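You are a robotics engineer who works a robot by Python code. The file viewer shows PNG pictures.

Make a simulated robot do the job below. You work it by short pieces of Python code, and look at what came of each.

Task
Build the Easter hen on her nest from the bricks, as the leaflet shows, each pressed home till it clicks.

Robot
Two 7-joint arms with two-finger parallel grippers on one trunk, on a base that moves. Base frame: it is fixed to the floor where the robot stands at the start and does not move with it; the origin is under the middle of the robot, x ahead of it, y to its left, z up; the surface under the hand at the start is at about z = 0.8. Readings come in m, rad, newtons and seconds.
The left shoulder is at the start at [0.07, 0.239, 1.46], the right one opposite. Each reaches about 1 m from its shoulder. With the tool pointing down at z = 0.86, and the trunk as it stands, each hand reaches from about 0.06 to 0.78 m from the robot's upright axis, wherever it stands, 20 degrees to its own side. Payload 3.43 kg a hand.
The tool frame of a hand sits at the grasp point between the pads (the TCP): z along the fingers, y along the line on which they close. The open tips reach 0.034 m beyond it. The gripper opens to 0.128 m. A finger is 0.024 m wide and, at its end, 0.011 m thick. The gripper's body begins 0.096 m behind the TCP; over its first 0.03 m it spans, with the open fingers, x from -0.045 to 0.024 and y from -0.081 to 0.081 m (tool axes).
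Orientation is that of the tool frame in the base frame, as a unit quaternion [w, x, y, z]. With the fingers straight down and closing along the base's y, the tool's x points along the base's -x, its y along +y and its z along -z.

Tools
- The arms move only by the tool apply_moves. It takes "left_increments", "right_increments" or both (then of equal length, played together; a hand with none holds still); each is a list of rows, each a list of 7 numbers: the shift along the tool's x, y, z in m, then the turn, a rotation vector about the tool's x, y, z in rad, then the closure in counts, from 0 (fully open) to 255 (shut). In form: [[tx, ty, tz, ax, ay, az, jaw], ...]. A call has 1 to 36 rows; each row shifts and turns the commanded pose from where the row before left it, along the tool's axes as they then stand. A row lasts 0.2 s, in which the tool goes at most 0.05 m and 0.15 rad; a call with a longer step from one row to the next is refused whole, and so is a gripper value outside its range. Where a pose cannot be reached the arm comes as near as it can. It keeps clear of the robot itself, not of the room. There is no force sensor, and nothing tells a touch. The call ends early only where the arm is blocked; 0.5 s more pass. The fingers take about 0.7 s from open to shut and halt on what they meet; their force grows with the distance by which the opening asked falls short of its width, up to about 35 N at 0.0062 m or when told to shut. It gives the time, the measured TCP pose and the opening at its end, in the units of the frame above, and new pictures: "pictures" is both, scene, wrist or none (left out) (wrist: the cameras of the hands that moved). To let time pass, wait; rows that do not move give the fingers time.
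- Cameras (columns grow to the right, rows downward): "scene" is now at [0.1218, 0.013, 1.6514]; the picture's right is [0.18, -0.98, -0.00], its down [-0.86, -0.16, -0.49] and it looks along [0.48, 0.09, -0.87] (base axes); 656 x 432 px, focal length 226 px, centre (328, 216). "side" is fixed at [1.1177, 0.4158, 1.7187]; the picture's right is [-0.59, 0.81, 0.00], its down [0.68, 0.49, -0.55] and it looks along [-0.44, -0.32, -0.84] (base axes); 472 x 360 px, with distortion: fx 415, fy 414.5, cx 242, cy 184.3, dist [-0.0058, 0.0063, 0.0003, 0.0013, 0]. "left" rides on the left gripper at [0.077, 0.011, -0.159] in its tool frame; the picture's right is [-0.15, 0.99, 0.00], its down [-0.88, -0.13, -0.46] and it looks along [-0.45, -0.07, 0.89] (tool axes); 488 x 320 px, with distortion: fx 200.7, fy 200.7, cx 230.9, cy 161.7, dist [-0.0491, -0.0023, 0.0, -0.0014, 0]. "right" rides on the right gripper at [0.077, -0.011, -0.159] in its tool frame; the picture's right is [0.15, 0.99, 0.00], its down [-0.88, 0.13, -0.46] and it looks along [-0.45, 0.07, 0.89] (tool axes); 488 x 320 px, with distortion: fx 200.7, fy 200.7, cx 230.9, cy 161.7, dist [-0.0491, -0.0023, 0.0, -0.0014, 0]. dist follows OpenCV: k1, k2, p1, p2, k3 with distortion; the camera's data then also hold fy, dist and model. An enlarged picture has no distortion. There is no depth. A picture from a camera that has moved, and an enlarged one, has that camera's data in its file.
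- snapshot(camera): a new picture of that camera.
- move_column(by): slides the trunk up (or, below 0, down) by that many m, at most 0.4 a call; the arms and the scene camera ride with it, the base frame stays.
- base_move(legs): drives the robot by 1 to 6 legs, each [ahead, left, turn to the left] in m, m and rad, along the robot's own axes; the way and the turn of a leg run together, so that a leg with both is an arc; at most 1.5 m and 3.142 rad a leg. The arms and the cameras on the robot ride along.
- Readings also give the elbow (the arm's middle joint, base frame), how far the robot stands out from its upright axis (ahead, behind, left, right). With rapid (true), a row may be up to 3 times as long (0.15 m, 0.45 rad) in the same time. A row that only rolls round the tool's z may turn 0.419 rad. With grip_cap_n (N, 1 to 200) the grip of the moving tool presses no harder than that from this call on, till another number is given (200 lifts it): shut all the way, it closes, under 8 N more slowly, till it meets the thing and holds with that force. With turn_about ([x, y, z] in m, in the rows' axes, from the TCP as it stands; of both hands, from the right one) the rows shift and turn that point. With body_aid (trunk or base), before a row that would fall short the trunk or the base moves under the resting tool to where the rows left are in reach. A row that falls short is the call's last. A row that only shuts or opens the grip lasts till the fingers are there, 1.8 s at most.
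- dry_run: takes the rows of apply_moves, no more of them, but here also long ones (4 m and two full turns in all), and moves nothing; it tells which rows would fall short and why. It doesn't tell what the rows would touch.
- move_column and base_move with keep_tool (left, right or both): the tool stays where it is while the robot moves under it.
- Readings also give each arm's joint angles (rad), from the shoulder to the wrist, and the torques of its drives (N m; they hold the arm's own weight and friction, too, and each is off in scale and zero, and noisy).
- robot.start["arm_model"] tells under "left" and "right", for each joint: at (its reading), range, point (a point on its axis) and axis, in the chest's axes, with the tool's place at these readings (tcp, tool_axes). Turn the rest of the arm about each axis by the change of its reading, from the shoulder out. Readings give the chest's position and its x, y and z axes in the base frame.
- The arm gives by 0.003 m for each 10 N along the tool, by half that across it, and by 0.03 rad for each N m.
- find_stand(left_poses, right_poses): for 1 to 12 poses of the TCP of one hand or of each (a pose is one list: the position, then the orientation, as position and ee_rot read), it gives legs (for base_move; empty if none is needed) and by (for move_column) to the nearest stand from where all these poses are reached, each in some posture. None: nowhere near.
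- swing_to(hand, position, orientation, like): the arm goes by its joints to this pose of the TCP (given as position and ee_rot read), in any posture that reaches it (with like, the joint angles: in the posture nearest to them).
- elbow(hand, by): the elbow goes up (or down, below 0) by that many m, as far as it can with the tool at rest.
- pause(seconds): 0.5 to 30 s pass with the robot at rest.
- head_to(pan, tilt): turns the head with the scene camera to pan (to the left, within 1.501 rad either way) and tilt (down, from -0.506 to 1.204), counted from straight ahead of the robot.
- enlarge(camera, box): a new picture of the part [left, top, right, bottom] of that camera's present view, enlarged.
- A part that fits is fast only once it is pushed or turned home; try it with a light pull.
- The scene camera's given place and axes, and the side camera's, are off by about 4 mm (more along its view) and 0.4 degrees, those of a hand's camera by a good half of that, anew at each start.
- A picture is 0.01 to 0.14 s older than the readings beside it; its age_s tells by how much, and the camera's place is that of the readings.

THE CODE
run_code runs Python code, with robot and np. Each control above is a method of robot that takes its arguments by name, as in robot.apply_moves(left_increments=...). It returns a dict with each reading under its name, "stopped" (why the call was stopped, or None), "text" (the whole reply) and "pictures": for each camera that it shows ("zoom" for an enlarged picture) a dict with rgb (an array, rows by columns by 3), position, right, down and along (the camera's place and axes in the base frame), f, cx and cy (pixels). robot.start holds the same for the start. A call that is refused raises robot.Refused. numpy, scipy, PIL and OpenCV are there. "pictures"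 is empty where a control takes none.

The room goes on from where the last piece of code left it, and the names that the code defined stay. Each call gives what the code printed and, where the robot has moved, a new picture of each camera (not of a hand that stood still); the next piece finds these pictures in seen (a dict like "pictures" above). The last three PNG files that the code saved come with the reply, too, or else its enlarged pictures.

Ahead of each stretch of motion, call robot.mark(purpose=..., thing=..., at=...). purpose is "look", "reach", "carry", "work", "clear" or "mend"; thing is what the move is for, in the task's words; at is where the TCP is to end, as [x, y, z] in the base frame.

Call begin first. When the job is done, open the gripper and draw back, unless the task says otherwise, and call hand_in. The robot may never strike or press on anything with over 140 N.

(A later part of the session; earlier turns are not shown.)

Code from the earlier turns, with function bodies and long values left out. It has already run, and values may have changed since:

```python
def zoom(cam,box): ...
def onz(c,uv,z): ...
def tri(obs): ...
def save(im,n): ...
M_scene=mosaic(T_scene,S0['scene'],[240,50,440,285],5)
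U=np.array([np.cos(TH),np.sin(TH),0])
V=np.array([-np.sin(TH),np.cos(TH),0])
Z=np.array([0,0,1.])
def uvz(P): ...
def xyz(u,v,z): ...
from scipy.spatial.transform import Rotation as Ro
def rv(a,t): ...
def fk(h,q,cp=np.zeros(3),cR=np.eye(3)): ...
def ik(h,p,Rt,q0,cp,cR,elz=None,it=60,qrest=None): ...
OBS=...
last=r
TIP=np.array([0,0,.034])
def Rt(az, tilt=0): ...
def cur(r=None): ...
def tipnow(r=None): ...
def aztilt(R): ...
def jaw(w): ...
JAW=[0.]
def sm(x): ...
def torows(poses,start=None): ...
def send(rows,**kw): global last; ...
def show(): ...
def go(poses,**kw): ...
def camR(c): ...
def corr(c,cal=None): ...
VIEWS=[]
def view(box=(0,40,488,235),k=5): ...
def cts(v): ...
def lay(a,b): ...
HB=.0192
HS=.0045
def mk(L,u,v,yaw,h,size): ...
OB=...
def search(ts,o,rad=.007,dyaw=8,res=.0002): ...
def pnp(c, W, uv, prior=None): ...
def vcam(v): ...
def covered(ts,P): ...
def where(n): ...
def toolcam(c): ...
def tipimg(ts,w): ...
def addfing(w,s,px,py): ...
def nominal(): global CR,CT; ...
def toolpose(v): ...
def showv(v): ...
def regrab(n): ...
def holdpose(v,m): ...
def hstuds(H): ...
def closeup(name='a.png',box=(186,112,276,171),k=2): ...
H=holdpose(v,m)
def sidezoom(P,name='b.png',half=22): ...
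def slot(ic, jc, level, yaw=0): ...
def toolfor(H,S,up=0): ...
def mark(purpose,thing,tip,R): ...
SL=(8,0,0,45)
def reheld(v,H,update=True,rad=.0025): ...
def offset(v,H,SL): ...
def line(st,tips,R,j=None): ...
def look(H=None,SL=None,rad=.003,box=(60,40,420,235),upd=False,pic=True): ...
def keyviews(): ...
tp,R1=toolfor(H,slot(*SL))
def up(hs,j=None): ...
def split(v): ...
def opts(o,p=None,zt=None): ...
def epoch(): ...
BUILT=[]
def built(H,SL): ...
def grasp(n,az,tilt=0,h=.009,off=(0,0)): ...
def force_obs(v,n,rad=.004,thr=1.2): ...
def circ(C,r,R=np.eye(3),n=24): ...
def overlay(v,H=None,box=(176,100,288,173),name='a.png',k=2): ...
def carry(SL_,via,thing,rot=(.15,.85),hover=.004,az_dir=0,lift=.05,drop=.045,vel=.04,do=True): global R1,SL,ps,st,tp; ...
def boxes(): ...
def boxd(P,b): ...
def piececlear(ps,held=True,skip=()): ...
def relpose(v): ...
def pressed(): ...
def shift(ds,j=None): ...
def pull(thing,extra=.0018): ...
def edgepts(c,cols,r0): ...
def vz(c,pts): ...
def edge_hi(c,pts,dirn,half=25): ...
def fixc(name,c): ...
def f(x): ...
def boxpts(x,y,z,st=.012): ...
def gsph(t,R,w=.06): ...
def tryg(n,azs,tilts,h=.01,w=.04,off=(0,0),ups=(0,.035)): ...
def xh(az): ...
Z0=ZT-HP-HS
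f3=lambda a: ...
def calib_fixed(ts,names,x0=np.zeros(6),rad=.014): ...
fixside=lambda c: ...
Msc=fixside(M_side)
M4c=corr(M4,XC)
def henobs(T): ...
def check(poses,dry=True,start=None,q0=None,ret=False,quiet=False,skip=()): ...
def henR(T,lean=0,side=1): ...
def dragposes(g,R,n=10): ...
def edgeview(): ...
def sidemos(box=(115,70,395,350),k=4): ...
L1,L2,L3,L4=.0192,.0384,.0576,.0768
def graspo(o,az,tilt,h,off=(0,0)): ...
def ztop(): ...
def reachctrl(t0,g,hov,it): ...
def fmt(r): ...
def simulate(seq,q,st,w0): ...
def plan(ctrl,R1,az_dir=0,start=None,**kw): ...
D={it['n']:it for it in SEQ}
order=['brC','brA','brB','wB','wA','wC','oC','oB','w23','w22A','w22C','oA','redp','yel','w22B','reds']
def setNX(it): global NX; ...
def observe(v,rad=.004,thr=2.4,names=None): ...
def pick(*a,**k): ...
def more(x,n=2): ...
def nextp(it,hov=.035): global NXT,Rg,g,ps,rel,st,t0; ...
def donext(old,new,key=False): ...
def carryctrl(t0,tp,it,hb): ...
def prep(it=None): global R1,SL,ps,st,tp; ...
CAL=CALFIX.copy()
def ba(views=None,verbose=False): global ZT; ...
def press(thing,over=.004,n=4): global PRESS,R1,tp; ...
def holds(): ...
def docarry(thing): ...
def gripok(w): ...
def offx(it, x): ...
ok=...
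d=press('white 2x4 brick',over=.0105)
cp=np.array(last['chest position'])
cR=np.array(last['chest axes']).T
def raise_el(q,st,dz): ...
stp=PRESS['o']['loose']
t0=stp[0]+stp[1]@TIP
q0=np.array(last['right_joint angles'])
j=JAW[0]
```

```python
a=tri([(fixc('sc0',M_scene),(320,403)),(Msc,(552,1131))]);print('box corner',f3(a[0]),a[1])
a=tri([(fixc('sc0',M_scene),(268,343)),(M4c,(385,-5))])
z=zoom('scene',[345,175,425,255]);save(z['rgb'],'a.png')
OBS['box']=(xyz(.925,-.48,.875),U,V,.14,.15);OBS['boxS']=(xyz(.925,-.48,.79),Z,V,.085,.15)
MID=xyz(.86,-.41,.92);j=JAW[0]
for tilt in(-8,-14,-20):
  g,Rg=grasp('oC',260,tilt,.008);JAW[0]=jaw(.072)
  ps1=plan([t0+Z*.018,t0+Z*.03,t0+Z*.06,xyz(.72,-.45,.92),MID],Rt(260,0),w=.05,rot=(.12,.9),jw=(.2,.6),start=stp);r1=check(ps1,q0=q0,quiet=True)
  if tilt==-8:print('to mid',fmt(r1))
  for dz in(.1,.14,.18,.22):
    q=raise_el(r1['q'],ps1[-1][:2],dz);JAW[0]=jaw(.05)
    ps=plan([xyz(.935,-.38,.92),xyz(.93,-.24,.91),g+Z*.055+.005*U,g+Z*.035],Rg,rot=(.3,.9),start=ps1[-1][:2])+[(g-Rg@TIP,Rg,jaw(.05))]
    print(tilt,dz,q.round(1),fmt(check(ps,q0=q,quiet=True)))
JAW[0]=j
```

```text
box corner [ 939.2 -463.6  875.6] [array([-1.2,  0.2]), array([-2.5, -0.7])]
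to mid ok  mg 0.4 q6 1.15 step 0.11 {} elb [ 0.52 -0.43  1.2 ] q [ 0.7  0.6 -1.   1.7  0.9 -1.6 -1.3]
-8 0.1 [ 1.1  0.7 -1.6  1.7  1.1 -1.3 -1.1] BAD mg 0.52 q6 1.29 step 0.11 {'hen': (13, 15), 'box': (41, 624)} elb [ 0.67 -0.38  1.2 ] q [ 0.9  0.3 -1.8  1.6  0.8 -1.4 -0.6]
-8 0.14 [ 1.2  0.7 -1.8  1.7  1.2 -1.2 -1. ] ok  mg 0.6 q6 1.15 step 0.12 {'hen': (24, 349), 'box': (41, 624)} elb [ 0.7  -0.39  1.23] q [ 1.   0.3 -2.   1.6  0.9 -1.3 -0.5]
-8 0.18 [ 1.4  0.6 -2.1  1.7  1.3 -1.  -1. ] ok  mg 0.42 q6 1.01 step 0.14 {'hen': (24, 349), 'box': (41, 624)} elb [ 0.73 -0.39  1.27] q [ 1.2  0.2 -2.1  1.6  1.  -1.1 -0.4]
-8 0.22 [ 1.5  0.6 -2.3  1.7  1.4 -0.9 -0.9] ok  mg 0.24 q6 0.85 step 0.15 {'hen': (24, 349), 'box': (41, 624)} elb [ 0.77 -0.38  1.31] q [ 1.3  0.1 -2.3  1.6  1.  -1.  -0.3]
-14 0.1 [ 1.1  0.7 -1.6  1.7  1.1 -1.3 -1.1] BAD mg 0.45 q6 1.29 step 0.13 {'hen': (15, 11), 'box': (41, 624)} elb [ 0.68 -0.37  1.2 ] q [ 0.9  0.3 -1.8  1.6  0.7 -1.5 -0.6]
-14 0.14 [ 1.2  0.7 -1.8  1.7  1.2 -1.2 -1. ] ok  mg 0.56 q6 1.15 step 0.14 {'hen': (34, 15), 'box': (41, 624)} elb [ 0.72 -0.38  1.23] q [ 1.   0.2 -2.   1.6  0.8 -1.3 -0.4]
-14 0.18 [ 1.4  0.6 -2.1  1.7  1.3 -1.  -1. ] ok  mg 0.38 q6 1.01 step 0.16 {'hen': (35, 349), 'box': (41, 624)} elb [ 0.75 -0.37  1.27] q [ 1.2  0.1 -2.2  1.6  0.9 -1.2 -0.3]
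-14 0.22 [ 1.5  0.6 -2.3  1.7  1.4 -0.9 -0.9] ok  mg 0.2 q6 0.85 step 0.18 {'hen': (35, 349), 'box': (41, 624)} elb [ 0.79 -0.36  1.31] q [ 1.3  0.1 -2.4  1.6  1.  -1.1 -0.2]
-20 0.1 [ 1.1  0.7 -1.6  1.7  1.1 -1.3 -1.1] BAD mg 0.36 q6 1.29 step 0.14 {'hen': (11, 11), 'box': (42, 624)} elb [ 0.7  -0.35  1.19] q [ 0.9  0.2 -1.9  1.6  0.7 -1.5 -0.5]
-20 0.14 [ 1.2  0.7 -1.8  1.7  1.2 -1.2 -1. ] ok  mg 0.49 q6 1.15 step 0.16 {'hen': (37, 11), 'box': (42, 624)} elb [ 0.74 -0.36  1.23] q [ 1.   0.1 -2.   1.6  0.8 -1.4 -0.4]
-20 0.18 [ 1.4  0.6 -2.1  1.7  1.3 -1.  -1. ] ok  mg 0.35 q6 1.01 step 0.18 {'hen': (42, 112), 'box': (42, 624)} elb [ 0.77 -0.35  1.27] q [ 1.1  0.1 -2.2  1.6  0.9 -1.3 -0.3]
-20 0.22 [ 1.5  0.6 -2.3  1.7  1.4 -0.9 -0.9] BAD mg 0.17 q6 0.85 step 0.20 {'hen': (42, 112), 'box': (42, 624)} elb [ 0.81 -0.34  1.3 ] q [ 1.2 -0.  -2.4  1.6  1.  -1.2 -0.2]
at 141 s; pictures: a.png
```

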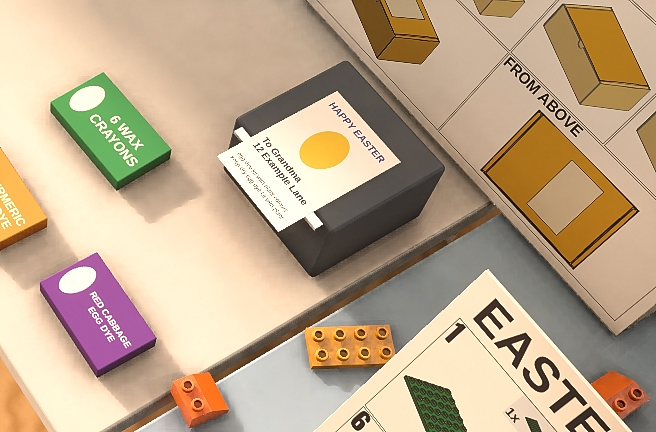

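```python
D['oC'].update(az=260,tilt=-14,h=.009,off=(.002,0),SL=(3.5,3.5,L2,90),w=.05,wrel=.04)
D['oB'].update(tilt=0,h=.007,w=.044,off=(.002,0));D['yel'].update(tilt=10,h=.0031,via1=[(.72,-.45,.95),(.87,-.42,.9)],via2=[(.87,-.42,.9),(.72,-.45,.95)])
D['reds'].update(tilt=0,via1=[(.33,-.44,.95),(.30,-.3,.87)],via2=[(.30,-.3,.87),(.33,-.44,.97)])
j=JAW[0];JAW[0]=jaw(.04);BUILT.append((H['name'],SL,H['size'],H['h']))
g,Rg=grasp('oC',260,-14,.009,(.002,0));q=raise_el(r1['q'],ps1[-1][:2],.15)
ps=plan([xyz(.935,-.38,.92),xyz(.93,-.24,.91),g+Z*.055+.005*U,g+Z*.035],Rg,rot=(.3,.9),start=ps1[-1][:2])+[(g-Rg@TIP,Rg,jaw(.05))];r=check(ps,q0=q,quiet=True);print(fmt(r))
o=OB['oC'];Hh=dict(t=Rg.T@(np.r_[o['p'][:2],Z0]-g+Rg@TIP),R=Rg.T@rv(Z,o['p'][2]));tpp,R1_=toolfor(Hh,slot(*D['oC']['SL']),HS+.005)
for low in(0,-.04,-.07):
    pa=plan([g+Z*.03,g+Z*.09+.015*U,xyz(.935,-.38,.92),MID],Rg,start=ps[-1][:2]);ra=check(pa,q0=r['q'],quiet=True)
    q=raise_el(ra['q'],pa[-1][:2],low);pb=plan([xyz(.7,-.47,.92),np.r_[tpp[:2],.9],tpp+Z*.018,tpp],R1_,start=pa[-1][:2]);rb=check(pb,q0=q,quiet=True)
    print('=== low',low,fmt(ra),'\n',fmt(rb))
    BUILT.append(('oC',D['oC']['SL'],(2,2),HB));simulate([D[n] for n in order[7:]],rb['q'],(tpp-Z*.0095-R1_@TIP,R1_),.04);BUILT.pop()
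BUILT.pop();JAW[0]=j
```

```text
624)} elb [ 0.61 -0.49  1.35] q [ 1.3  0.6 -2.   1.8  1.  -1.3 -0.7] 
 ok  mg 0.3 q6 0.85 step 0.08 {'hen': (26, 376)} elb [ 0.32 -0.47  1.39] q [ 1.2  1.3 -2.3  2.   0.5 -0.9 -1. ]
oB reach BAD mg 0.3 q6 0.85 step 0.12 {'mail': (15, 608)} elb [ 0.49 -0.49  1.3 ] q [ 1.1  0.8 -1.9  1.5  1.2 -0.9  0.2]
     carry to az 269 ok  mg 0.33 q6 0.72 step 0.15 {'mail': (19, 628)} elb [ 0.32 -0.47  1.39] q [ 1.2  1.3 -2.2  1.9  1.  -0.7 -1.4]
w23 reach ok  mg 0.29 q6 0.65 step 0.12 {'hen': (38, 22)} elb [ 0.32 -0.47  1.36] q [ 1.   1.3 -2.3  2.   0.6 -0.6 -1.1]
     carry to az 179 ok  mg 0.28 q6 0.65 step 0.11 {'hen': (39, 22)} elb [ 0.33 -0.48  1.38] q [ 1.1  1.2 -2.   1.9  1.1 -0.8  0.1]
w22A reach ok  mg 0.25 q6 0.71 step 0.13 {'hen': (36, 22)} elb [ 0.37 -0.48  1.35] q [ 1.1  1.1 -2.3  1.9  0.7 -0.7 -1.3]
     carry to az 179 ok  mg 0.25 q6 0.71 step 0.10 {'hen': (38, 22)} elb [ 0.28 -0.46  1.39] q [ 1.1  1.4 -2.1  1.9  1.  -0.7  0. ]
w22C reach ok  mg 0.42 q6 0.72 step 0.10 {'hen': (31, 22)} elb [ 0.56 -0.49  1.31] q [ 1.2  0.7 -2.1  1.7  1.1 -0.8 -1. ]
     carry to az 179 ok  mg 0.43 q6 0.76 step 0.10 {'hen': (33, 22)} elb [ 0.27 -0.45  1.4 ] q [ 1.1  1.4 -2.1  1.9  1.1 -0.8  0. ]
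oA reach ok  mg 0.39 q6 0.41 step 0.19 {'pane': (16, 265), 'paneB': (19, 265)} elb [ 0.28 -0.45  1.38] q [ 1.   1.4 -2.2  1.4  1.7 -0.4 -0.9]
     carry to az 179 ok  mg 0.39 q6 0.41 step 0.16 {'pane': (16, 265), 'paneB': (25, 265)} elb [ 0.34 -0.48  1.38] q [ 1.2  1.2 -2.1  1.9  1.1 -0.8  0.1]
redp reach ok  mg 0.46 q6 0.83 step 0.09 {'hen': (17, 108)} elb [ 0.44 -0.49  1.31] q [ 1.   0.9 -2.1  1.8  0.9 -0.8  0.3]
     carry to az 179 ok  mg 0.39 q6 0.78 step 0.10 {'hen': (17, 108)} elb [ 0.27 -0.45  1.41] q [ 1.2  1.4 -2.1  1.9  1.1 -0.8  0. ]
yel reach BAD mg 0.44 q6 0.77 step 0.11 {'hen': (2, 108), 'box': (2, 564), 'boxS': (1, 564)} elb [ 0.62 -0.46  1.29] q [ 1.1  0.5 -2.   1.5  1.3 -0.8 -0.7]
     carry to az 179 BAD mg 0.44 q6 0.56 step 0.11 {'hen': (2, 108), 'box': (8, 573), 'boxS': (5, 573)} elb [ 0.23 -0.42  1.43] q [ 1.2  1.5 -2.1  1.9  1.1 -0.6 -0.1]
w22B reach ok  mg 0.44 q6 0.56 step 0.18 {'pane': (39, 114), 'paneB': (42, 114)} elb [ 0.41 -0.49  1.33] q [ 1.   1.  -1.9  1.4  1.2 -0.8  2. ]
     carry to az 89 ok  mg 0.4 q6 0.79 step 0.11 {'pane': (39, 114)} elb [ 0.25 -0.44  1.42] q [ 1.1  1.5 -2.   2.1  0.9 -0.9  1.7]
reds reach BAD mg 0.02 q6 0.50 step 0.17 {'hen': (14, 30)} elb [ 0.31 -0.42  1.27] q [ 0.6  1.1 -2.5  2.2 -0.3 -1.1  1.4]
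     carry to az 179 BAD mg 0.02 q6 0.52 step 0.24 {'hen': (16, 30)} elb [ 0.24 -0.43  1.42] q [ 0.8  1.5 -1.6  2.   1.1 -0.9 -0.1]
=== low -0.04 ok  mg 0.52 q6 1.26 step 0.08 {'hen': (18, 111), 'box': (37, 624), 'boxS': (40, 624)} elb [ 0.61 -0.49  1.35] q [ 1.3  0.6 -2.   1.8  1.  -1.3 -0.7] 
 ok  mg 0.43 q6 0.89 step 0.08 {'hen': (26, 376)} elb [ 0.3  -0.46  1.37] q [ 1.   1.3 -2.   2.   0.6 -0.9 -1.1]
oB reach BAD mg 0.47 q6 0.89 step 0.12 {'mail': (15, 608)} elb [ 0.47 -0.47  1.28] q [ 0.9  0.9 -1.7  1.5  1.1 -1.   0.1]
     carry to az 269 ok  mg 0.54 q6 0.79 step 0.15 {'mail': (19, 628)} elb [ 0.3  -0.46  1.38] q [ 1.   1.3 -2.   1.9  1.  -0.8 -1.4]
w23 reach ok  mg 0.42 q6 0.69 step 0.11 {'hen': (37, 22)} elb [ 0.3  -0.45  1.35] q [ 0.9  1.3 -2.   2.   0.7 -0.7 -1.2]
     carry to az 179 ok  mg 0.39 q6 0.69 step 0.11 {'hen': (39, 22)} elb [ 0.32 -0.46  1.36] q [ 0.9  1.3 -1.8  1.9  1.1 -0.9  0.1]
w22A reach ok  mg 0.43 q6 0.78 step 0.13 {'hen': (36, 22)} elb [ 0.35 -0.47  1.33] q [ 1.   1.2 -2.1  1.9  0.7 -0.8 -1.5]
     carry to az 179 ok  mg 0.4 q6 0.77 step 0.11 {'hen': (37, 22)} elb [ 0.27 -0.45  1.38] q [ 0.9  1.4 -1.8  1.9  1.  -0.8  0. ]
w22C reach ok  mg 0.52 q6 0.77 step 0.10 {'hen': (30, 22)} elb [ 0.53 -0.48  1.28] q [ 1.1  0.7 -1.9  1.7  1.  -1.  -1.1]
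     carry to az 179 ok  mg 0.48 q6 0.80 step 0.10 {'hen': (32, 22)} elb [ 0.26 -0.44  1.4 ] q [ 0.9  1.4 -1.8  1.9  1.1 -0.8 -0. ]
oA reach ok  mg 0.54 q6 0.46 step 0.19 {'pane': (16, 265), 'paneB': (19, 265)} elb [ 0.27 -0.44  1.37] q [ 0.8  1.4 -1.9  1.4  1.7 -0.5 -0.9]
     carry to az 179 ok  mg 0.56 q6 0.46 step 0.16 {'pane': (16, 265), 'paneB': (25, 265)} elb [ 0.32 -0.47  1.37] q [ 1.   1.3 -1.8  1.9  1.1 -0.9  0.1]
redp reach ok  mg 0.46 q6 0.91 step 0.09 {'hen': (17, 108)} elb [ 0.41 -0.47  1.29] q [ 0.9  1.  -1.8  1.8  0.8 -0.9  0.2]
     carry to az 179 ok  mg 0.39 q6 0.82 step 0.09 {'hen': (17, 108)} elb [ 0.26 -0.44  1.4 ] q [ 1.   1.4 -1.9  1.9  1.1 -0.8 -0. ]
yel reach BAD mg 0.47 q6 0.82 step 0.11 {'hen': (2, 108), 'box': (2, 564), 'boxS': (1, 564)} elb [ 0.59 -0.45  1.25] q [ 1.   0.6 -1.8  1.5  1.2 -0.9 -0.7]
     carry to az 179 BAD mg 0.46 q6 0.57 step 0.10 {'hen': (2, 108), 'box': (8, 573), 'boxS': (5, 573)} elb [ 0.23 -0.42  1.42] q [ 0.9  1.5 -1.8  1.9  1.1 -0.6 -0.1]
w22B reach ok  mg 0.51 q6 0.57 step 0.17 {'pane': (39, 114), 'paneB': (42, 114)} elb [ 0.39 -0.47  1.3 ] q [ 0.9  1.  -1.7  1.4  1.1 -0.9  1.9]
     carry to az 89 ok  mg 0.4 q6 0.89 step 0.11 {'pane': (39, 114)} elb [ 0.25 -0.43  1.41] q [ 0.9  1.5 -1.8  2.1  0.9 -0.9  1.7]
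reds reach BAD mg 0.06 q6 0.46 step 0.15 {'hen': (14, 30)} elb [ 0.29 -0.42  1.27] q [ 0.5  1.1 -2.4  2.2 -0.3 -1.   1.3]
     carry to az 179 BAD mg 0.02 q6 0.51 step 0.24 {'hen': (16, 30)} elb [ 0.24 -0.43  1.42] q [ 0.7  1.5 -1.5  2.   1.1 -0.9 -0.1]
=== low -0.07 ok  mg 0.52 q6 1.26 step 0.08 {'hen': (18, 111), 'box': (37, 624), 'boxS': (40, 624)} elb [ 0.61 -0.49  1.35] q [ 1.3  0.6 -2.   1.8  1.  -1.3 -0.7] 
 ok  mg 0.43 q6 0.92 step 0.09 {'hen': (26, 376)} elb [ 0.29 -0.45  1.36] q [ 0.9  1.3 -1.8  2.   0.6 -0.9 -1.2]
oB reach BAD mg 0.47 q6 0.92 step 0.12 {'mail': (15, 608)} elb [ 0.45 -0.46  1.25] q [ 0.8  0.9 -1.5  1.5  1.1 -1.1  0.1]
     carry to az 269 ok  mg 0.54 q6 0.83 step 0.14 {'mail': (19, 628)} elb [ 0.29 -0.45  1.37] q [ 0.9  1.3 -1.8  1.9  1.  -0.8 -1.5]
w23 reach ok  mg 0.42 q6 0.73 step 0.11 {'hen': (37, 22)} elb [ 0.28 -0.44  1.35] q [ 0.7  1.3 -1.9  2.   0.7 -0.7 -1.3]
     carry to az 179 ok  mg 0.39 q6 0.73 step 0.11 {'hen': (38, 22)} elb [ 0.31 -0.46  1.35] q [ 0.8  1.3 -1.6  1.9  1.  -0.9  0. ]
w22A reach ok  mg 0.43 q6 0.83 step 0.13 {'hen': (35, 22)} elb [ 0.33 -0.46  1.32] q [ 0.8  1.2 -1.9  1.9  0.8 -0.8 -1.5]
     carry to az 179 ok  mg 0.4 q6 0.80 step 0.12 {'hen': (37, 22)} elb [ 0.27 -0.44  1.38] q [ 0.8  1.4 -1.7  1.9  1.  -0.8 -0. ]
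w22C reach ok  mg 0.52 q6 0.80 step 0.10 {'hen': (30, 22)} elb [ 0.51 -0.47  1.26] q [ 0.9  0.8 -1.8  1.7  1.  -1.1 -1.2]
     carry to az 179 ok  mg 0.48 q6 0.83 step 0.11 {'hen': (32, 22)} elb [ 0.26 -0.44  1.39] q [ 0.8  1.4 -1.6  1.9  1.1 -0.8 -0. ]
oA reach ok  mg 0.54 q6 0.50 step 0.18 {'pane': (16, 265), 'paneB': (19, 265)} elb [ 0.26 -0.43  1.37] q [ 0.7  1.4 -1.7  1.4  1.6 -0.5 -0.9]
     carry to az 179 ok  mg 0.56 q6 0.50 step 0.16 {'pane': (16, 265), 'paneB': (25, 265)} elb [ 0.31 -0.46  1.35] q [ 0.8  1.3 -1.6  1.9  1.1 -1.   0.1]
redp reach ok  mg 0.46 q6 0.96 step 0.09 {'hen': (17, 108)} elb [ 0.39 -0.46  1.27] q [ 0.8  1.  -1.7  1.8  0.8 -1.   0.1]
     carry to az 179 ok  mg 0.39 q6 0.85 step 0.09 {'hen': (17, 108)} elb [ 0.25 -0.44  1.4 ] q [ 0.8  1.4 -1.6  1.9  1.1 -0.8 -0. ]
yel reach BAD mg 0.47 q6 0.85 step 0.11 {'hen': (2, 108), 'box': (2, 564), 'boxS': (1, 564)} elb [ 0.57 -0.44  1.23] q [ 0.9  0.6 -1.6  1.5  1.1 -1.  -0.8]
     carry to az 179 BAD mg 0.46 q6 0.58 step 0.10 {'hen': (2, 108), 'box': (8, 573), 'boxS': (5, 573)} elb [ 0.23 -0.42  1.42] q [ 0.7  1.5 -1.6  1.9  1.1 -0.6 -0.1]
w22B reach ok  mg 0.51 q6 0.58 step 0.17 {'pane': (39, 114), 'paneB': (42, 114)} elb [ 0.38 -0.46  1.28] q [ 0.7  1.  -1.4  1.4  1.1 -1.   1.8]
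     carry to az 89 ok  mg 0.4 q6 0.91 step 0.11 {'pane': (39, 114)} elb [ 0.24 -0.43  1.4 ] q [ 0.7  1.5 -1.5  2.1  0.9 -0.9  1.7]
reds reach BAD mg 0.06 q6 0.44 step 0.15 {'hen': (14, 30)} elb [ 0.26 -0.4   1.28] q [ 0.3  1.2 -2.2  2.2 -0.3 -1.   1.2]
     carry to az 179 BAD mg 0.02 q6 0.48 step 0.25 {'hen': (16, 30)} elb [ 0.23 -0.42  1.41] q [ 0.5  1.5 -1.3  2.   1.1 -0.9 -0.1]
at 141 s; pictures: none, as the robot has not moved
```

```python
assert holds()
st=PRESS['o']['loose'];t0=st[0]+st[1]@TIP
rel=shift([-Z*(PRESS['lift']+.0002)])+shift([Z*0],jaw(.072));j=JAW[0];JAW[0]=jaw(.072)
ps=plan([t0+Z*.018,t0+Z*.03,t0+Z*.06,xyz(.72,-.45,.92),MID],Rt(260,0),w=.05,rot=(.14,.9),jw=(.2,.6),start=st);JAW[0]=j
r=check(ps,quiet=True);print(fmt(r));BUILT.append((H['name'],SL,H['size'],H['h']));piececlear([(st[0],st[1],jaw(.072))]+ps,False);BUILT.pop();assert r['ok']
g,Rg=grasp('oC',260,-14,.009,(.002,0))
mark('clear','white 2x4 brick',t0+Z*.04,st[1]);send(rel);epoch();built(H,SL);setNX(D['oC'])
mark('reach','orange slope',g,Rg);send(torows(ps,st));show();print('model',r['q'].round(2),raise_el(np.array(last['right_joint angles']),cur(),.15).round(2))
last=robot.elbow(hand='right',by=.15);print(last['stopped']);show()
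```

```text
ok  mg 0.4 q6 1.15 step 0.11 {} elb [ 0.52 -0.43  1.2 ] q [ 0.7  0.6 -1.   1.7  0.9 -1.6 -1.3]
near (mm,row): {('fing', 'built brC_g19'): (5.1, 0.0), ('fing', 'built brA_g25'): (4.6, 0.0), ('fing', 'built wB_g35'): (5.1, 0.0), ('fing', 'built wA_g40'): (5.3, 1.25), ('fing', 'built wC_g45'): (3.7, 1.25)}
t 145.9 tip [ 860.93 -409.57  919.  ] az,tilt,roll [260.28  -0.01   0.26] w 0.0501 elbow [ 0.52 -0.43  1.2 ] q [0.716, 0.639, -1.038, 1.73, 0.916, -1.613, -1.26] tq [17.28, 6.26, 7.95, 4.99, -0.15, 0.0, -0.08]
model [ 0.71  0.63 -1.03  1.71  0.91 -1.61 -1.27] [ 1.28  0.67 -1.9   1.7   1.25 -1.11 -1.01]
None
t 147.7 tip [ 861.1  -409.97  919.3 ] az,tilt,roll [260.13  -0.05   0.1 ] w 0.0501 elbow [ 0.57 -0.5   1.34] q [1.257, 0.695, -1.855, 1.735, 1.222, -1.145, -1.0] tq [20.48, 2.23, 8.35, 1.44, -0.02, -0.16, -0.09]
at 148 s; pictures: scene, right, side
```

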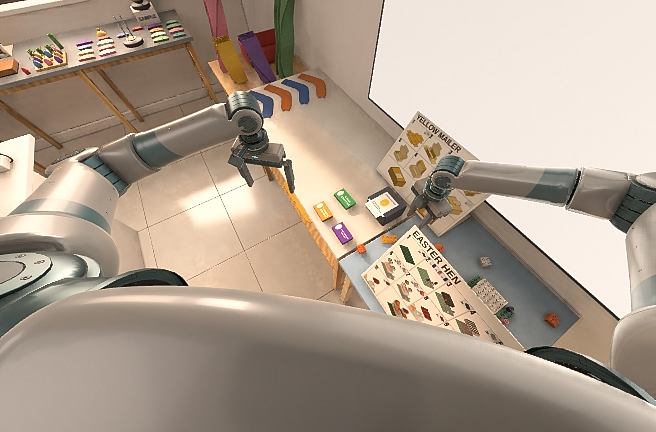

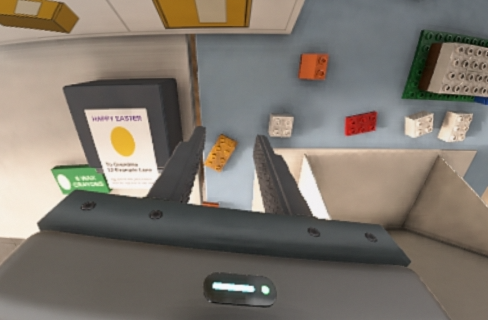

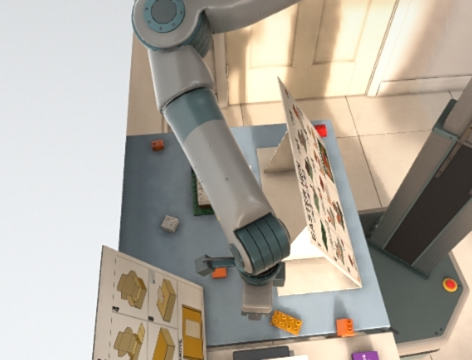

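```python
v=view((130,20,488,235));v['key']=False;observe(v,.005);ba();showv(v);print(where('yel'),where('w22C'))
st=toolpose(v);g,Rg=grasp('oC',260,-14,.009,(.002,0))
ps=plan([xyz(.95,-.39,.925),xyz(.945,-.24,.915),g+Z*.06+.006*U,g+Z*.035],Rg,rot=(.35,.92),start=st,v=.03);r=check(ps+[(g-Rg@TIP,Rg,jaw(.05))],quiet=True);print(len(ps),fmt(r));piececlear(ps,False)
assert r['ok'] and r['clear']['hen'][0]>.028
print(robot.dry_run(right_increments=torows(ps,st))['text'])
mark('reach','orange slope',g,Rg);send(torows(ps,st));show();print('model',r['Q'][-2].round(2))
v=view((0,20,488,235));v['key']=False;observe(v,.004);force_obs(v,'oC',thr=1.6);ba();showv(v);print(where('oC'));overlay(v,None,(130,60,330,191))
M,T=sidemos((230,170,420,360),4);save(M['rgb'],'b.png')
```

```text
view 49 78 plate 48 med 0.39 bad 7 d [ 1.08 -0.57  0.92  0.12 -0.91  0.18] plate ([510.59, -476.73], -0.77)
by camera: tip [ 860.05 -409.33  918.46] az,tilt,roll [260.15   0.01   0.01]
([878.71, -341.75], 59.74) ([782.41, -391.87], -3.01)
12 ok  mg 0.54 q6 1.14 step 0.11 {'hen': (37, 349)} elb [ 0.73 -0.38  1.24] q [ 1.1  0.2 -2.   1.6  0.9 -1.3 -0.4]
near (mm,row): {}
every row is in reach
t 150.6 tip [ 905.05 -216.92  843.58] az,tilt,roll [260.21 -13.78   0.38] w 0.0501 elbow [ 0.72 -0.39  1.25] q [1.103, 0.225, -2.002, 1.738, 0.888, -1.403, -0.386] tq [18.86, -0.81, 7.53, 3.33, -0.31, -0.26, -0.04]
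model [ 1.11  0.22 -2.01  1.73  0.89 -1.39 -0.39]
oC [4.5 4.6] [[-0.9, -0.8], [-0.9, -0.9]]
 view 50 6 plate 0 med 0.17 bad 0 d [-0.    0.    0.02  0.04 -0.03 -0.  ] plate ([510.59, -476.73], -0.77)
by camera: tip [ 904.3  -218.4   844.17] az,tilt,roll [260.22 -13.92   0.47]
([904.39, -221.24], 80.28)
at 151 s; pictures: scene, right, side, a.png, b.png
```

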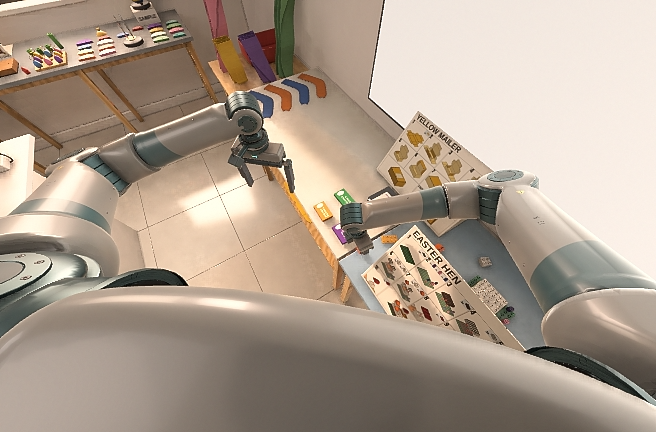

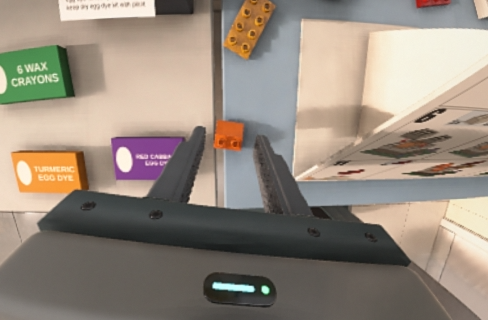

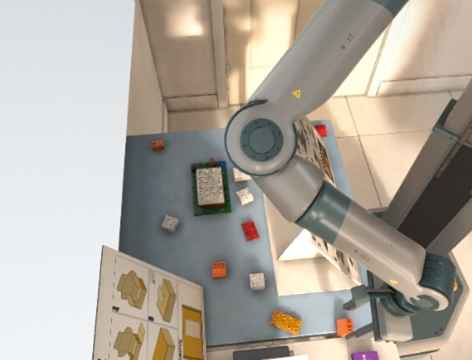

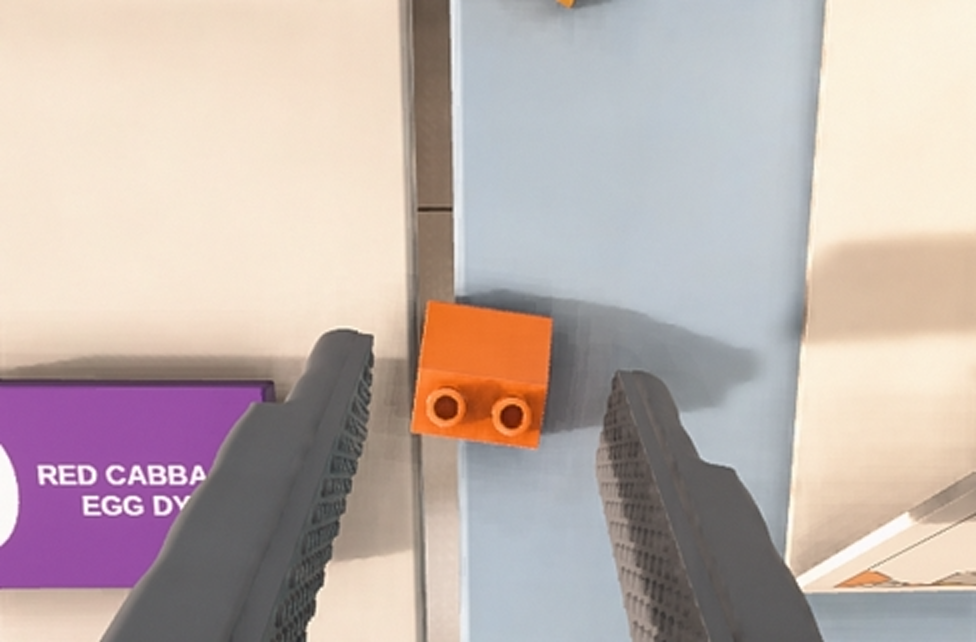

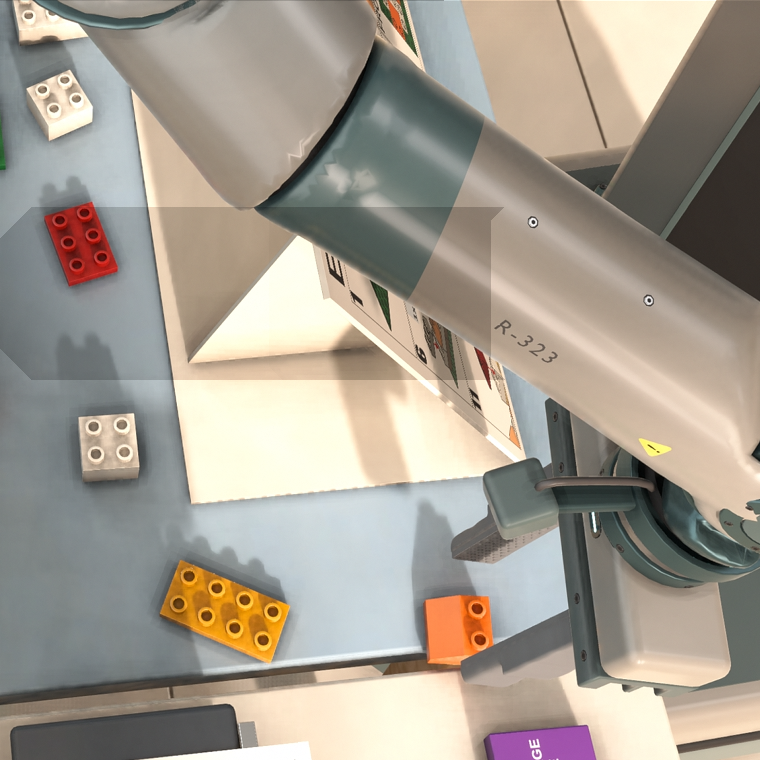

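```python
c=vcam(v)[0];z=corr(zoom('right',(130,60,330,191)),CAL+v['d']);print('dye box corner',[f3(onz(z,(136,191),zz)) for zz in(.80,.815)])
NX['off']=(0,0);NX['h']=.0095
v=pick('orange slope',w=.045,dv=-.0018*U,dsl=-.0018*U)
NX['ctrl2']=lambda t0,tp:[t0+Z*.02,t0+Z*.075+.02*U,xyz(.96,-.27,.92),xyz(.95,-.42,.925),xyz(.72,-.47,.915),np.r_[tp[:2],tp[2]+.045],tp+Z*.018,tp]
NX['rot2']=(.45,.85);NX['aoff']=(0,0)
prep()
```

```text
dye box corner [array([ 958.6, -219.6,  800. ]), array([ 955.8, -221.2,  815. ])]
ok  mg 0.54 q6 1.34 step 0.02 {'hen': (34, 349)} elb [ 0.72 -0.38  1.24] q [ 1.1  0.2 -2.   1.6  0.8 -1.3 -0.4]
near (mm,row): {('fing', 'oC'): (4.7, 2.0)}
t 152.5 tip [ 903.06 -220.45  808.14] az,tilt,roll [260.11 -14.18  -0.11] w 0.0305 elbow [ 0.72 -0.38  1.24] q [1.051, 0.213, -2.021, 1.656, 0.84, -1.353, -0.405] tq [19.19, -1.56, 7.6, 3.08, -0.12, -0.26, -0.08]
wanted [ 902.59 -221.24  808.42]
before ([904.39, -221.24], 80.28)
oC_g51 [3.2 3.4] [[0.9, 0.7], [1.0, 0.8]]
 view 51 5 plate 0 med 0.27 bad 0 d [ 0.01  0.04 -0.2   0.09  0.05  0.02] plate ([510.59, -476.73], -0.77)
by camera: tip [ 903.49 -220.52  808.34] az,tilt,roll [260.1  -14.2   -0.04]
in hand: bottom centre [-2.37 -0.01 43.12] yaw rel -179.97
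after ([903.51, -220.46], 80.08)
rows 23 ok  mg 0.36 q6 0.86 step 0.09 {'hen': (38, 349)} elb [ 0.31 -0.47  1.38] q [ 1.2  1.3 -2.2  2.   0.6 -0.9 -1. ]
to [269.3 -14.2  -0. ] [ 526.3 -493.   862.6]
near (mm,row): {('piece', 'built wB_g35'): (5.0, 22.0), ('piece', 'built wA_g40'): (5.0, 22.0), ('piece', 'built wC_g45'): (5.0, 22.0)}
every row is in reach
at 152 s; pictures: scene, right, side, b.png
```

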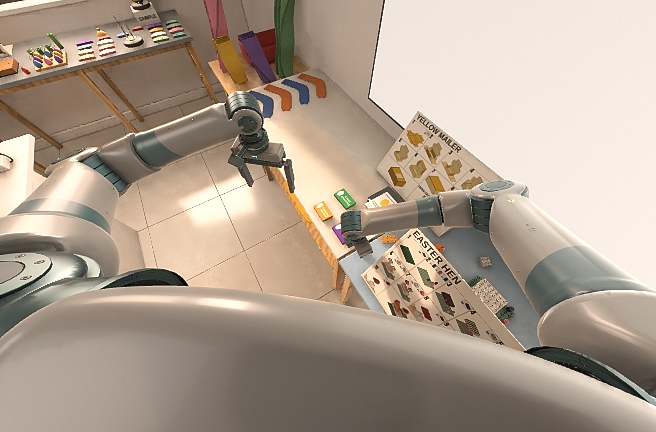

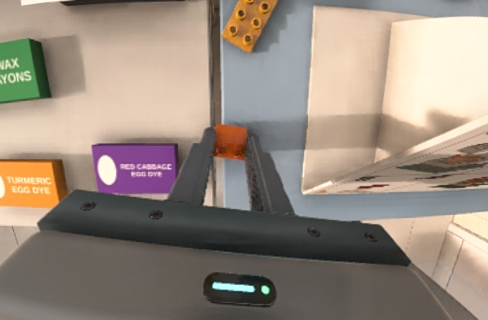

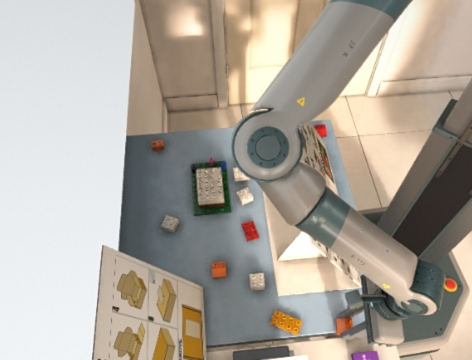

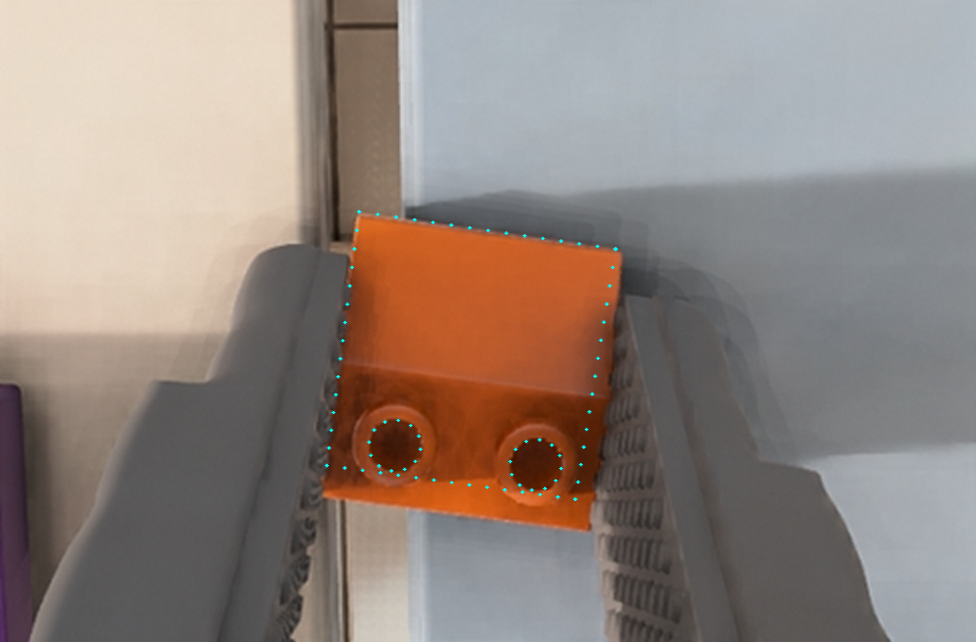

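```python
assert gripok(.032)
v=docarry('orange slope')
```

```text
t 158.2 tip [ 527.53 -494.58  859.85] az,tilt,roll [269.39 -14.26  -0.39] w 0.0305 elbow [ 0.31 -0.46  1.38] q [1.089, 1.297, -2.112, 1.984, 0.545, -0.862, -1.052] tq [8.13, 8.52, 5.66, 2.52, -0.28, -0.3, 0.01]
model q [ 1.17  1.29 -2.2   1.99  0.56 -0.86 -1.04]
 view 52 31 plate 20 med 0.59 bad 1 d [ 1.06  0.63  2.66 -0.01 -0.02 -0.28] plate ([510.48, -476.94], -0.79)
by camera: tip [ 526.4  -496.12  859.25] az,tilt,roll [269.32 -14.21  -0.43]
held studs shift [[-0.12, 0.24], [-0.11, 0.03]] [2.7 3.1]
piece - seat (u,v,z mm) [ 0.22 -2.9   6.11] turn about u,v,z [-0.01 -0.39  0.08]
at 158 s; pictures: scene, right, side, a.png
```

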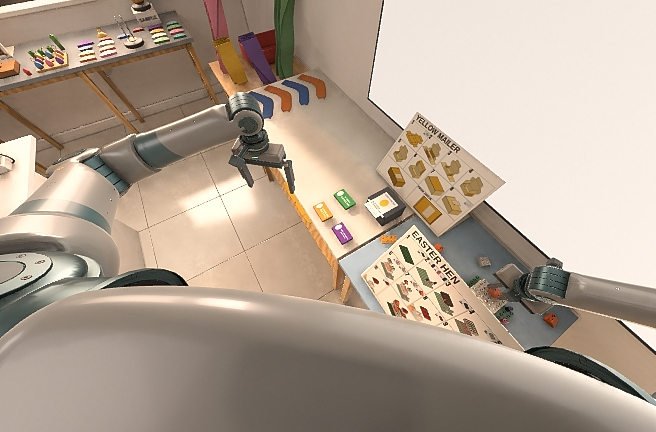

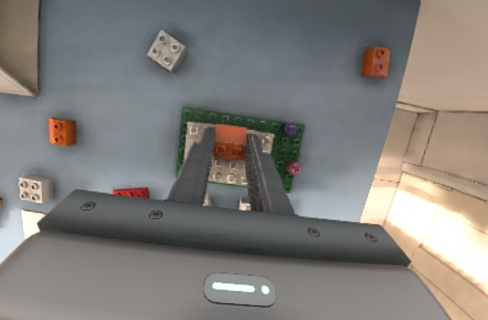

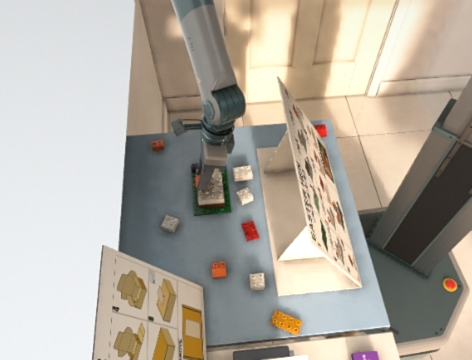

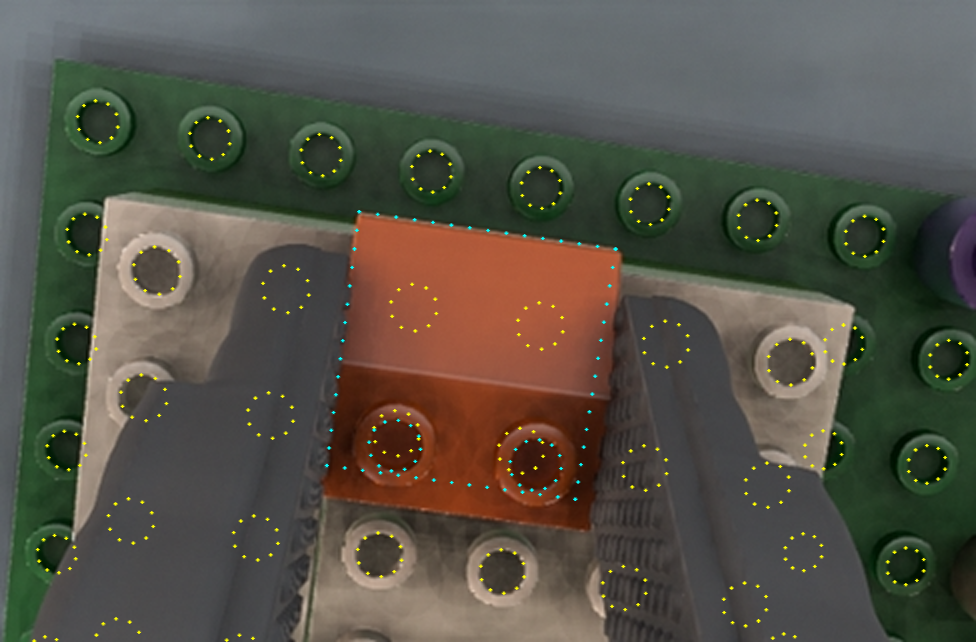

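```python
RC=dict(R=toolpose(v)[1].copy(),n=1)
_send=send
def send(rows,**kw):
    ok=_send(rows,**kw)
    for r_ in rows:RC['R']=RC['R']@Ro.from_rotvec(r_[3:6]).as_matrix()
    return ok
def rcupdate(v):
    RC['n']+=1;R=toolpose(v)[1];e=Ro.from_matrix(RC['R'].T@R).as_rotvec();print(' turn vs commanded (deg)',np.degrees(e).round(2));RC['R']=RC['R']@Ro.from_rotvec(e/min(RC['n'],8)).as_matrix()
_torows=torows
def torows(poses,start=None):
    start=start or cur();E=start[1].T@RC['R'];rows=_torows(poses,start)
    return [[*map(float,E.T@r_[:3]),*map(float,E.T@r_[3:6]),r_[6]] for r_ in rows]
_showv=showv
def showv(v): _showv(v);rcupdate(v)
d=press('orange slope',over=.007)
if abs(d[2])<.9: pull('orange slope',.002);ok=nextp(D['oB'])
```

```text
t 159.8 tip [ 526.55 -493.09  857.  ] az,tilt,roll [269.36 -14.62   0.7 ] w 0.0305 elbow [ 0.31 -0.46  1.37] q [1.079, 1.279, -2.108, 1.977, 0.541, -0.883, -1.044] tq [2.27, 3.66, 1.42, 1.61, 0.72, 1.52, 0.09]
loose 7 tip [ 527.52 -493.44  856.98] [269.23 -14.18   0.83] med px 0.18
plate 24 tip [ 527.12 -493.25  856.59] [269.32 -14.33   0.56] med px 0.23
held studs shift [[-0.07, 0.19], [-0.1, -0.0]] [3.2 3.1]
PRESSED piece - seat [ 0.78 -0.06  3.44] turn [-0.12  0.6   0.09]
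at 160 s; pictures: scene, side, a.png
```

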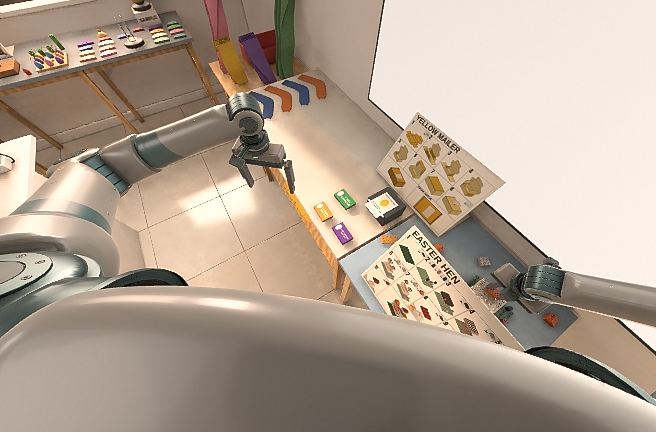

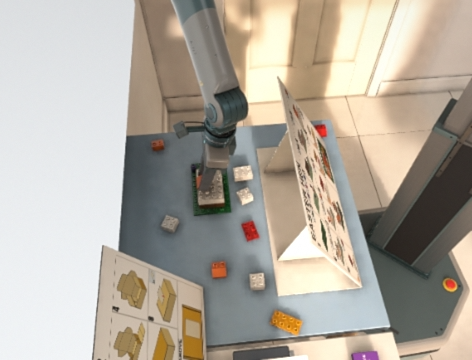

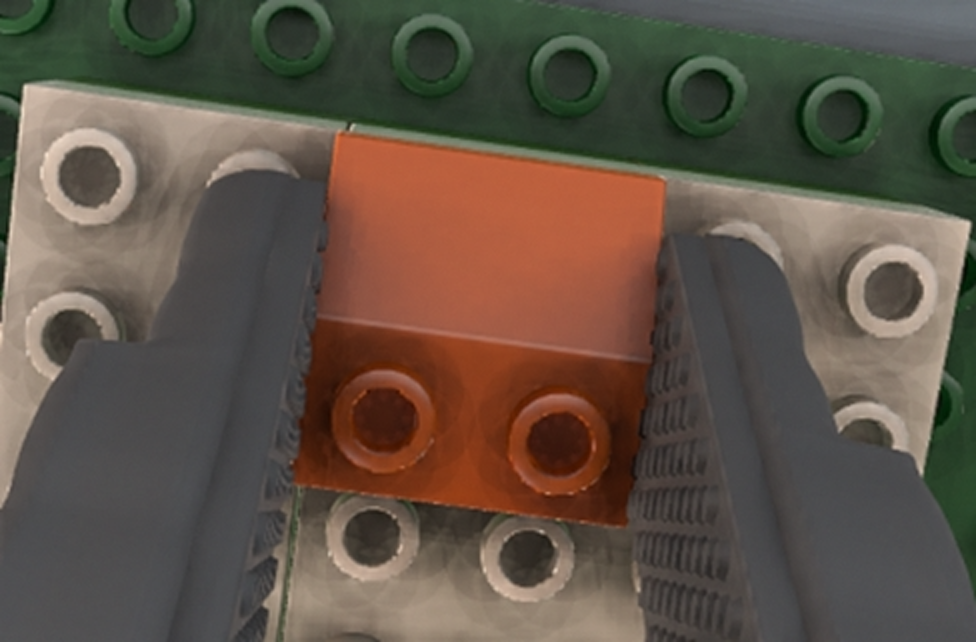

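```python
mark('mend','orange slope',tp+Z*.005,R1)
send(shift([PRESS['d']*.004,PRESS['d']*.003+Z*.002,Z*.0035-.0005*U]));show()
epoch();v=look(H,SL,pic=False,rad=.004,box=(30,30,450,235));v['key']=False;overlay(v,H)
```

```text
t 161.0 tip [ 527.43 -491.22  859.62] az,tilt,roll [269.19 -14.1    0.04] w 0.0305 elbow [ 0.31 -0.46  1.38] q [1.08, 1.297, -2.105, 1.991, 0.545, -0.874, -1.051] tq [9.0, 9.07, 5.47, 2.47, -0.22, -0.29, -0.1]
 view 54 36 plate 23 med 0.59 bad 0 d [ 0.57 -0.06  1.52  0.4  -1.28 -0.23] plate ([510.41, -476.75], -0.81)
by camera: tip [ 526.46 -492.02  859.09] az,tilt,roll [269.35 -14.12  -0.15]
 turn vs commanded (deg) [ 0.13 -0.08 -0.09]
held studs shift [[-0.08, 0.18], [-0.07, -0.03]] [2.8 3. ]
piece - seat (u,v,z mm) [0.32 1.02 5.95] turn about u,v,z [ 0.08 -0.1   0.13]
at 161 s; pictures: scene, right, side, a.png
```

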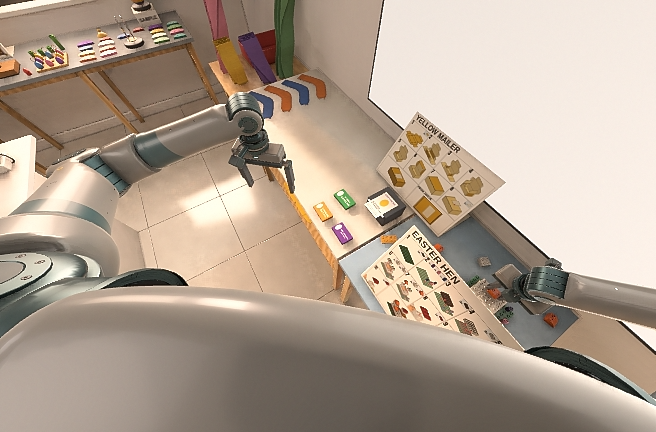

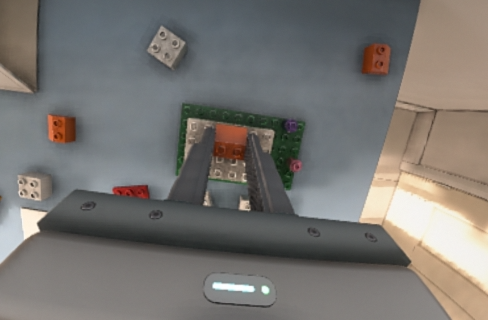

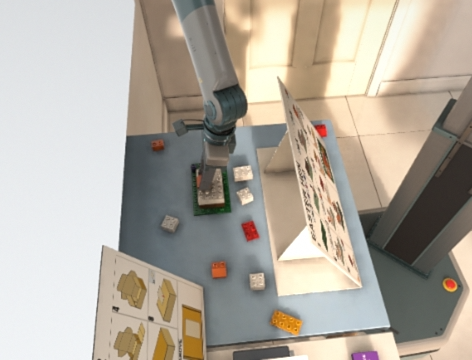

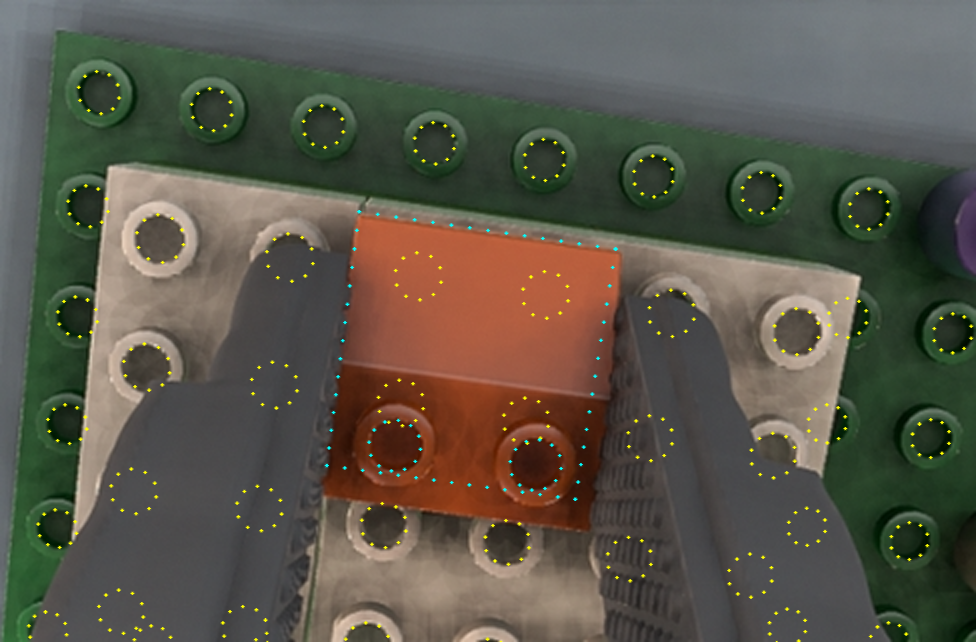

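```python
def touch(thing,corr_=None,h=.003):
    global tp,R1,PRESS
    v=VIEWS[-1];tp,R1=toolfor(H,slot(*SL));st=toolpose(v);e=st[0]+st[1]@TIP-tp;h0=e[2]
    lat=np.zeros(3) if corr_ is None else np.r_[e[:2],0]+corr_
    hs=([max(h0-.001,.0065)] if np.linalg.norm(e[:2])>.0015 else [])+([.0062] if h0>.0075 else [])+[.0046,h]
    z=R1[:,2];C=.5*np.eye(3)+.5*np.outer(z,z);d=C@Z;d/=d[2]
    mark('work',thing,tp,R1);send(line(st,[tp+lat+Z*a for a in hs],R1));show();PRESS=dict(over=-h,d=d)
    return pressed()
d=touch('orange slope',-.0004*U-.0004*V)
```

```text
t 161.7 tip [ 525.97 -492.05  857.32] az,tilt,roll [269.19 -14.1    0.04] w 0.0305 elbow [ 0.31 -0.46  1.37] q [1.075, 1.293, -2.105, 1.984, 0.539, -0.867, -1.047] tq [8.06, 8.62, 5.3, 2.09, -0.34, -0.16, -0.05]
loose 8 tip [ 526.02 -492.69  857.04] [269.31 -14.1   -0.12] med px 0.16
plate 25 tip [ 526.03 -492.66  856.53] [269.34 -14.04  -0.1 ] med px 0.19
held studs shift [[-0.05, 0.19], [-0.06, -0.06]] [3.1 3. ]
PRESSED piece - seat [-0.13  0.4   3.39] turn [ 0.16 -0.06  0.12]
at 162 s; pictures: scene, right, side, a.png
```

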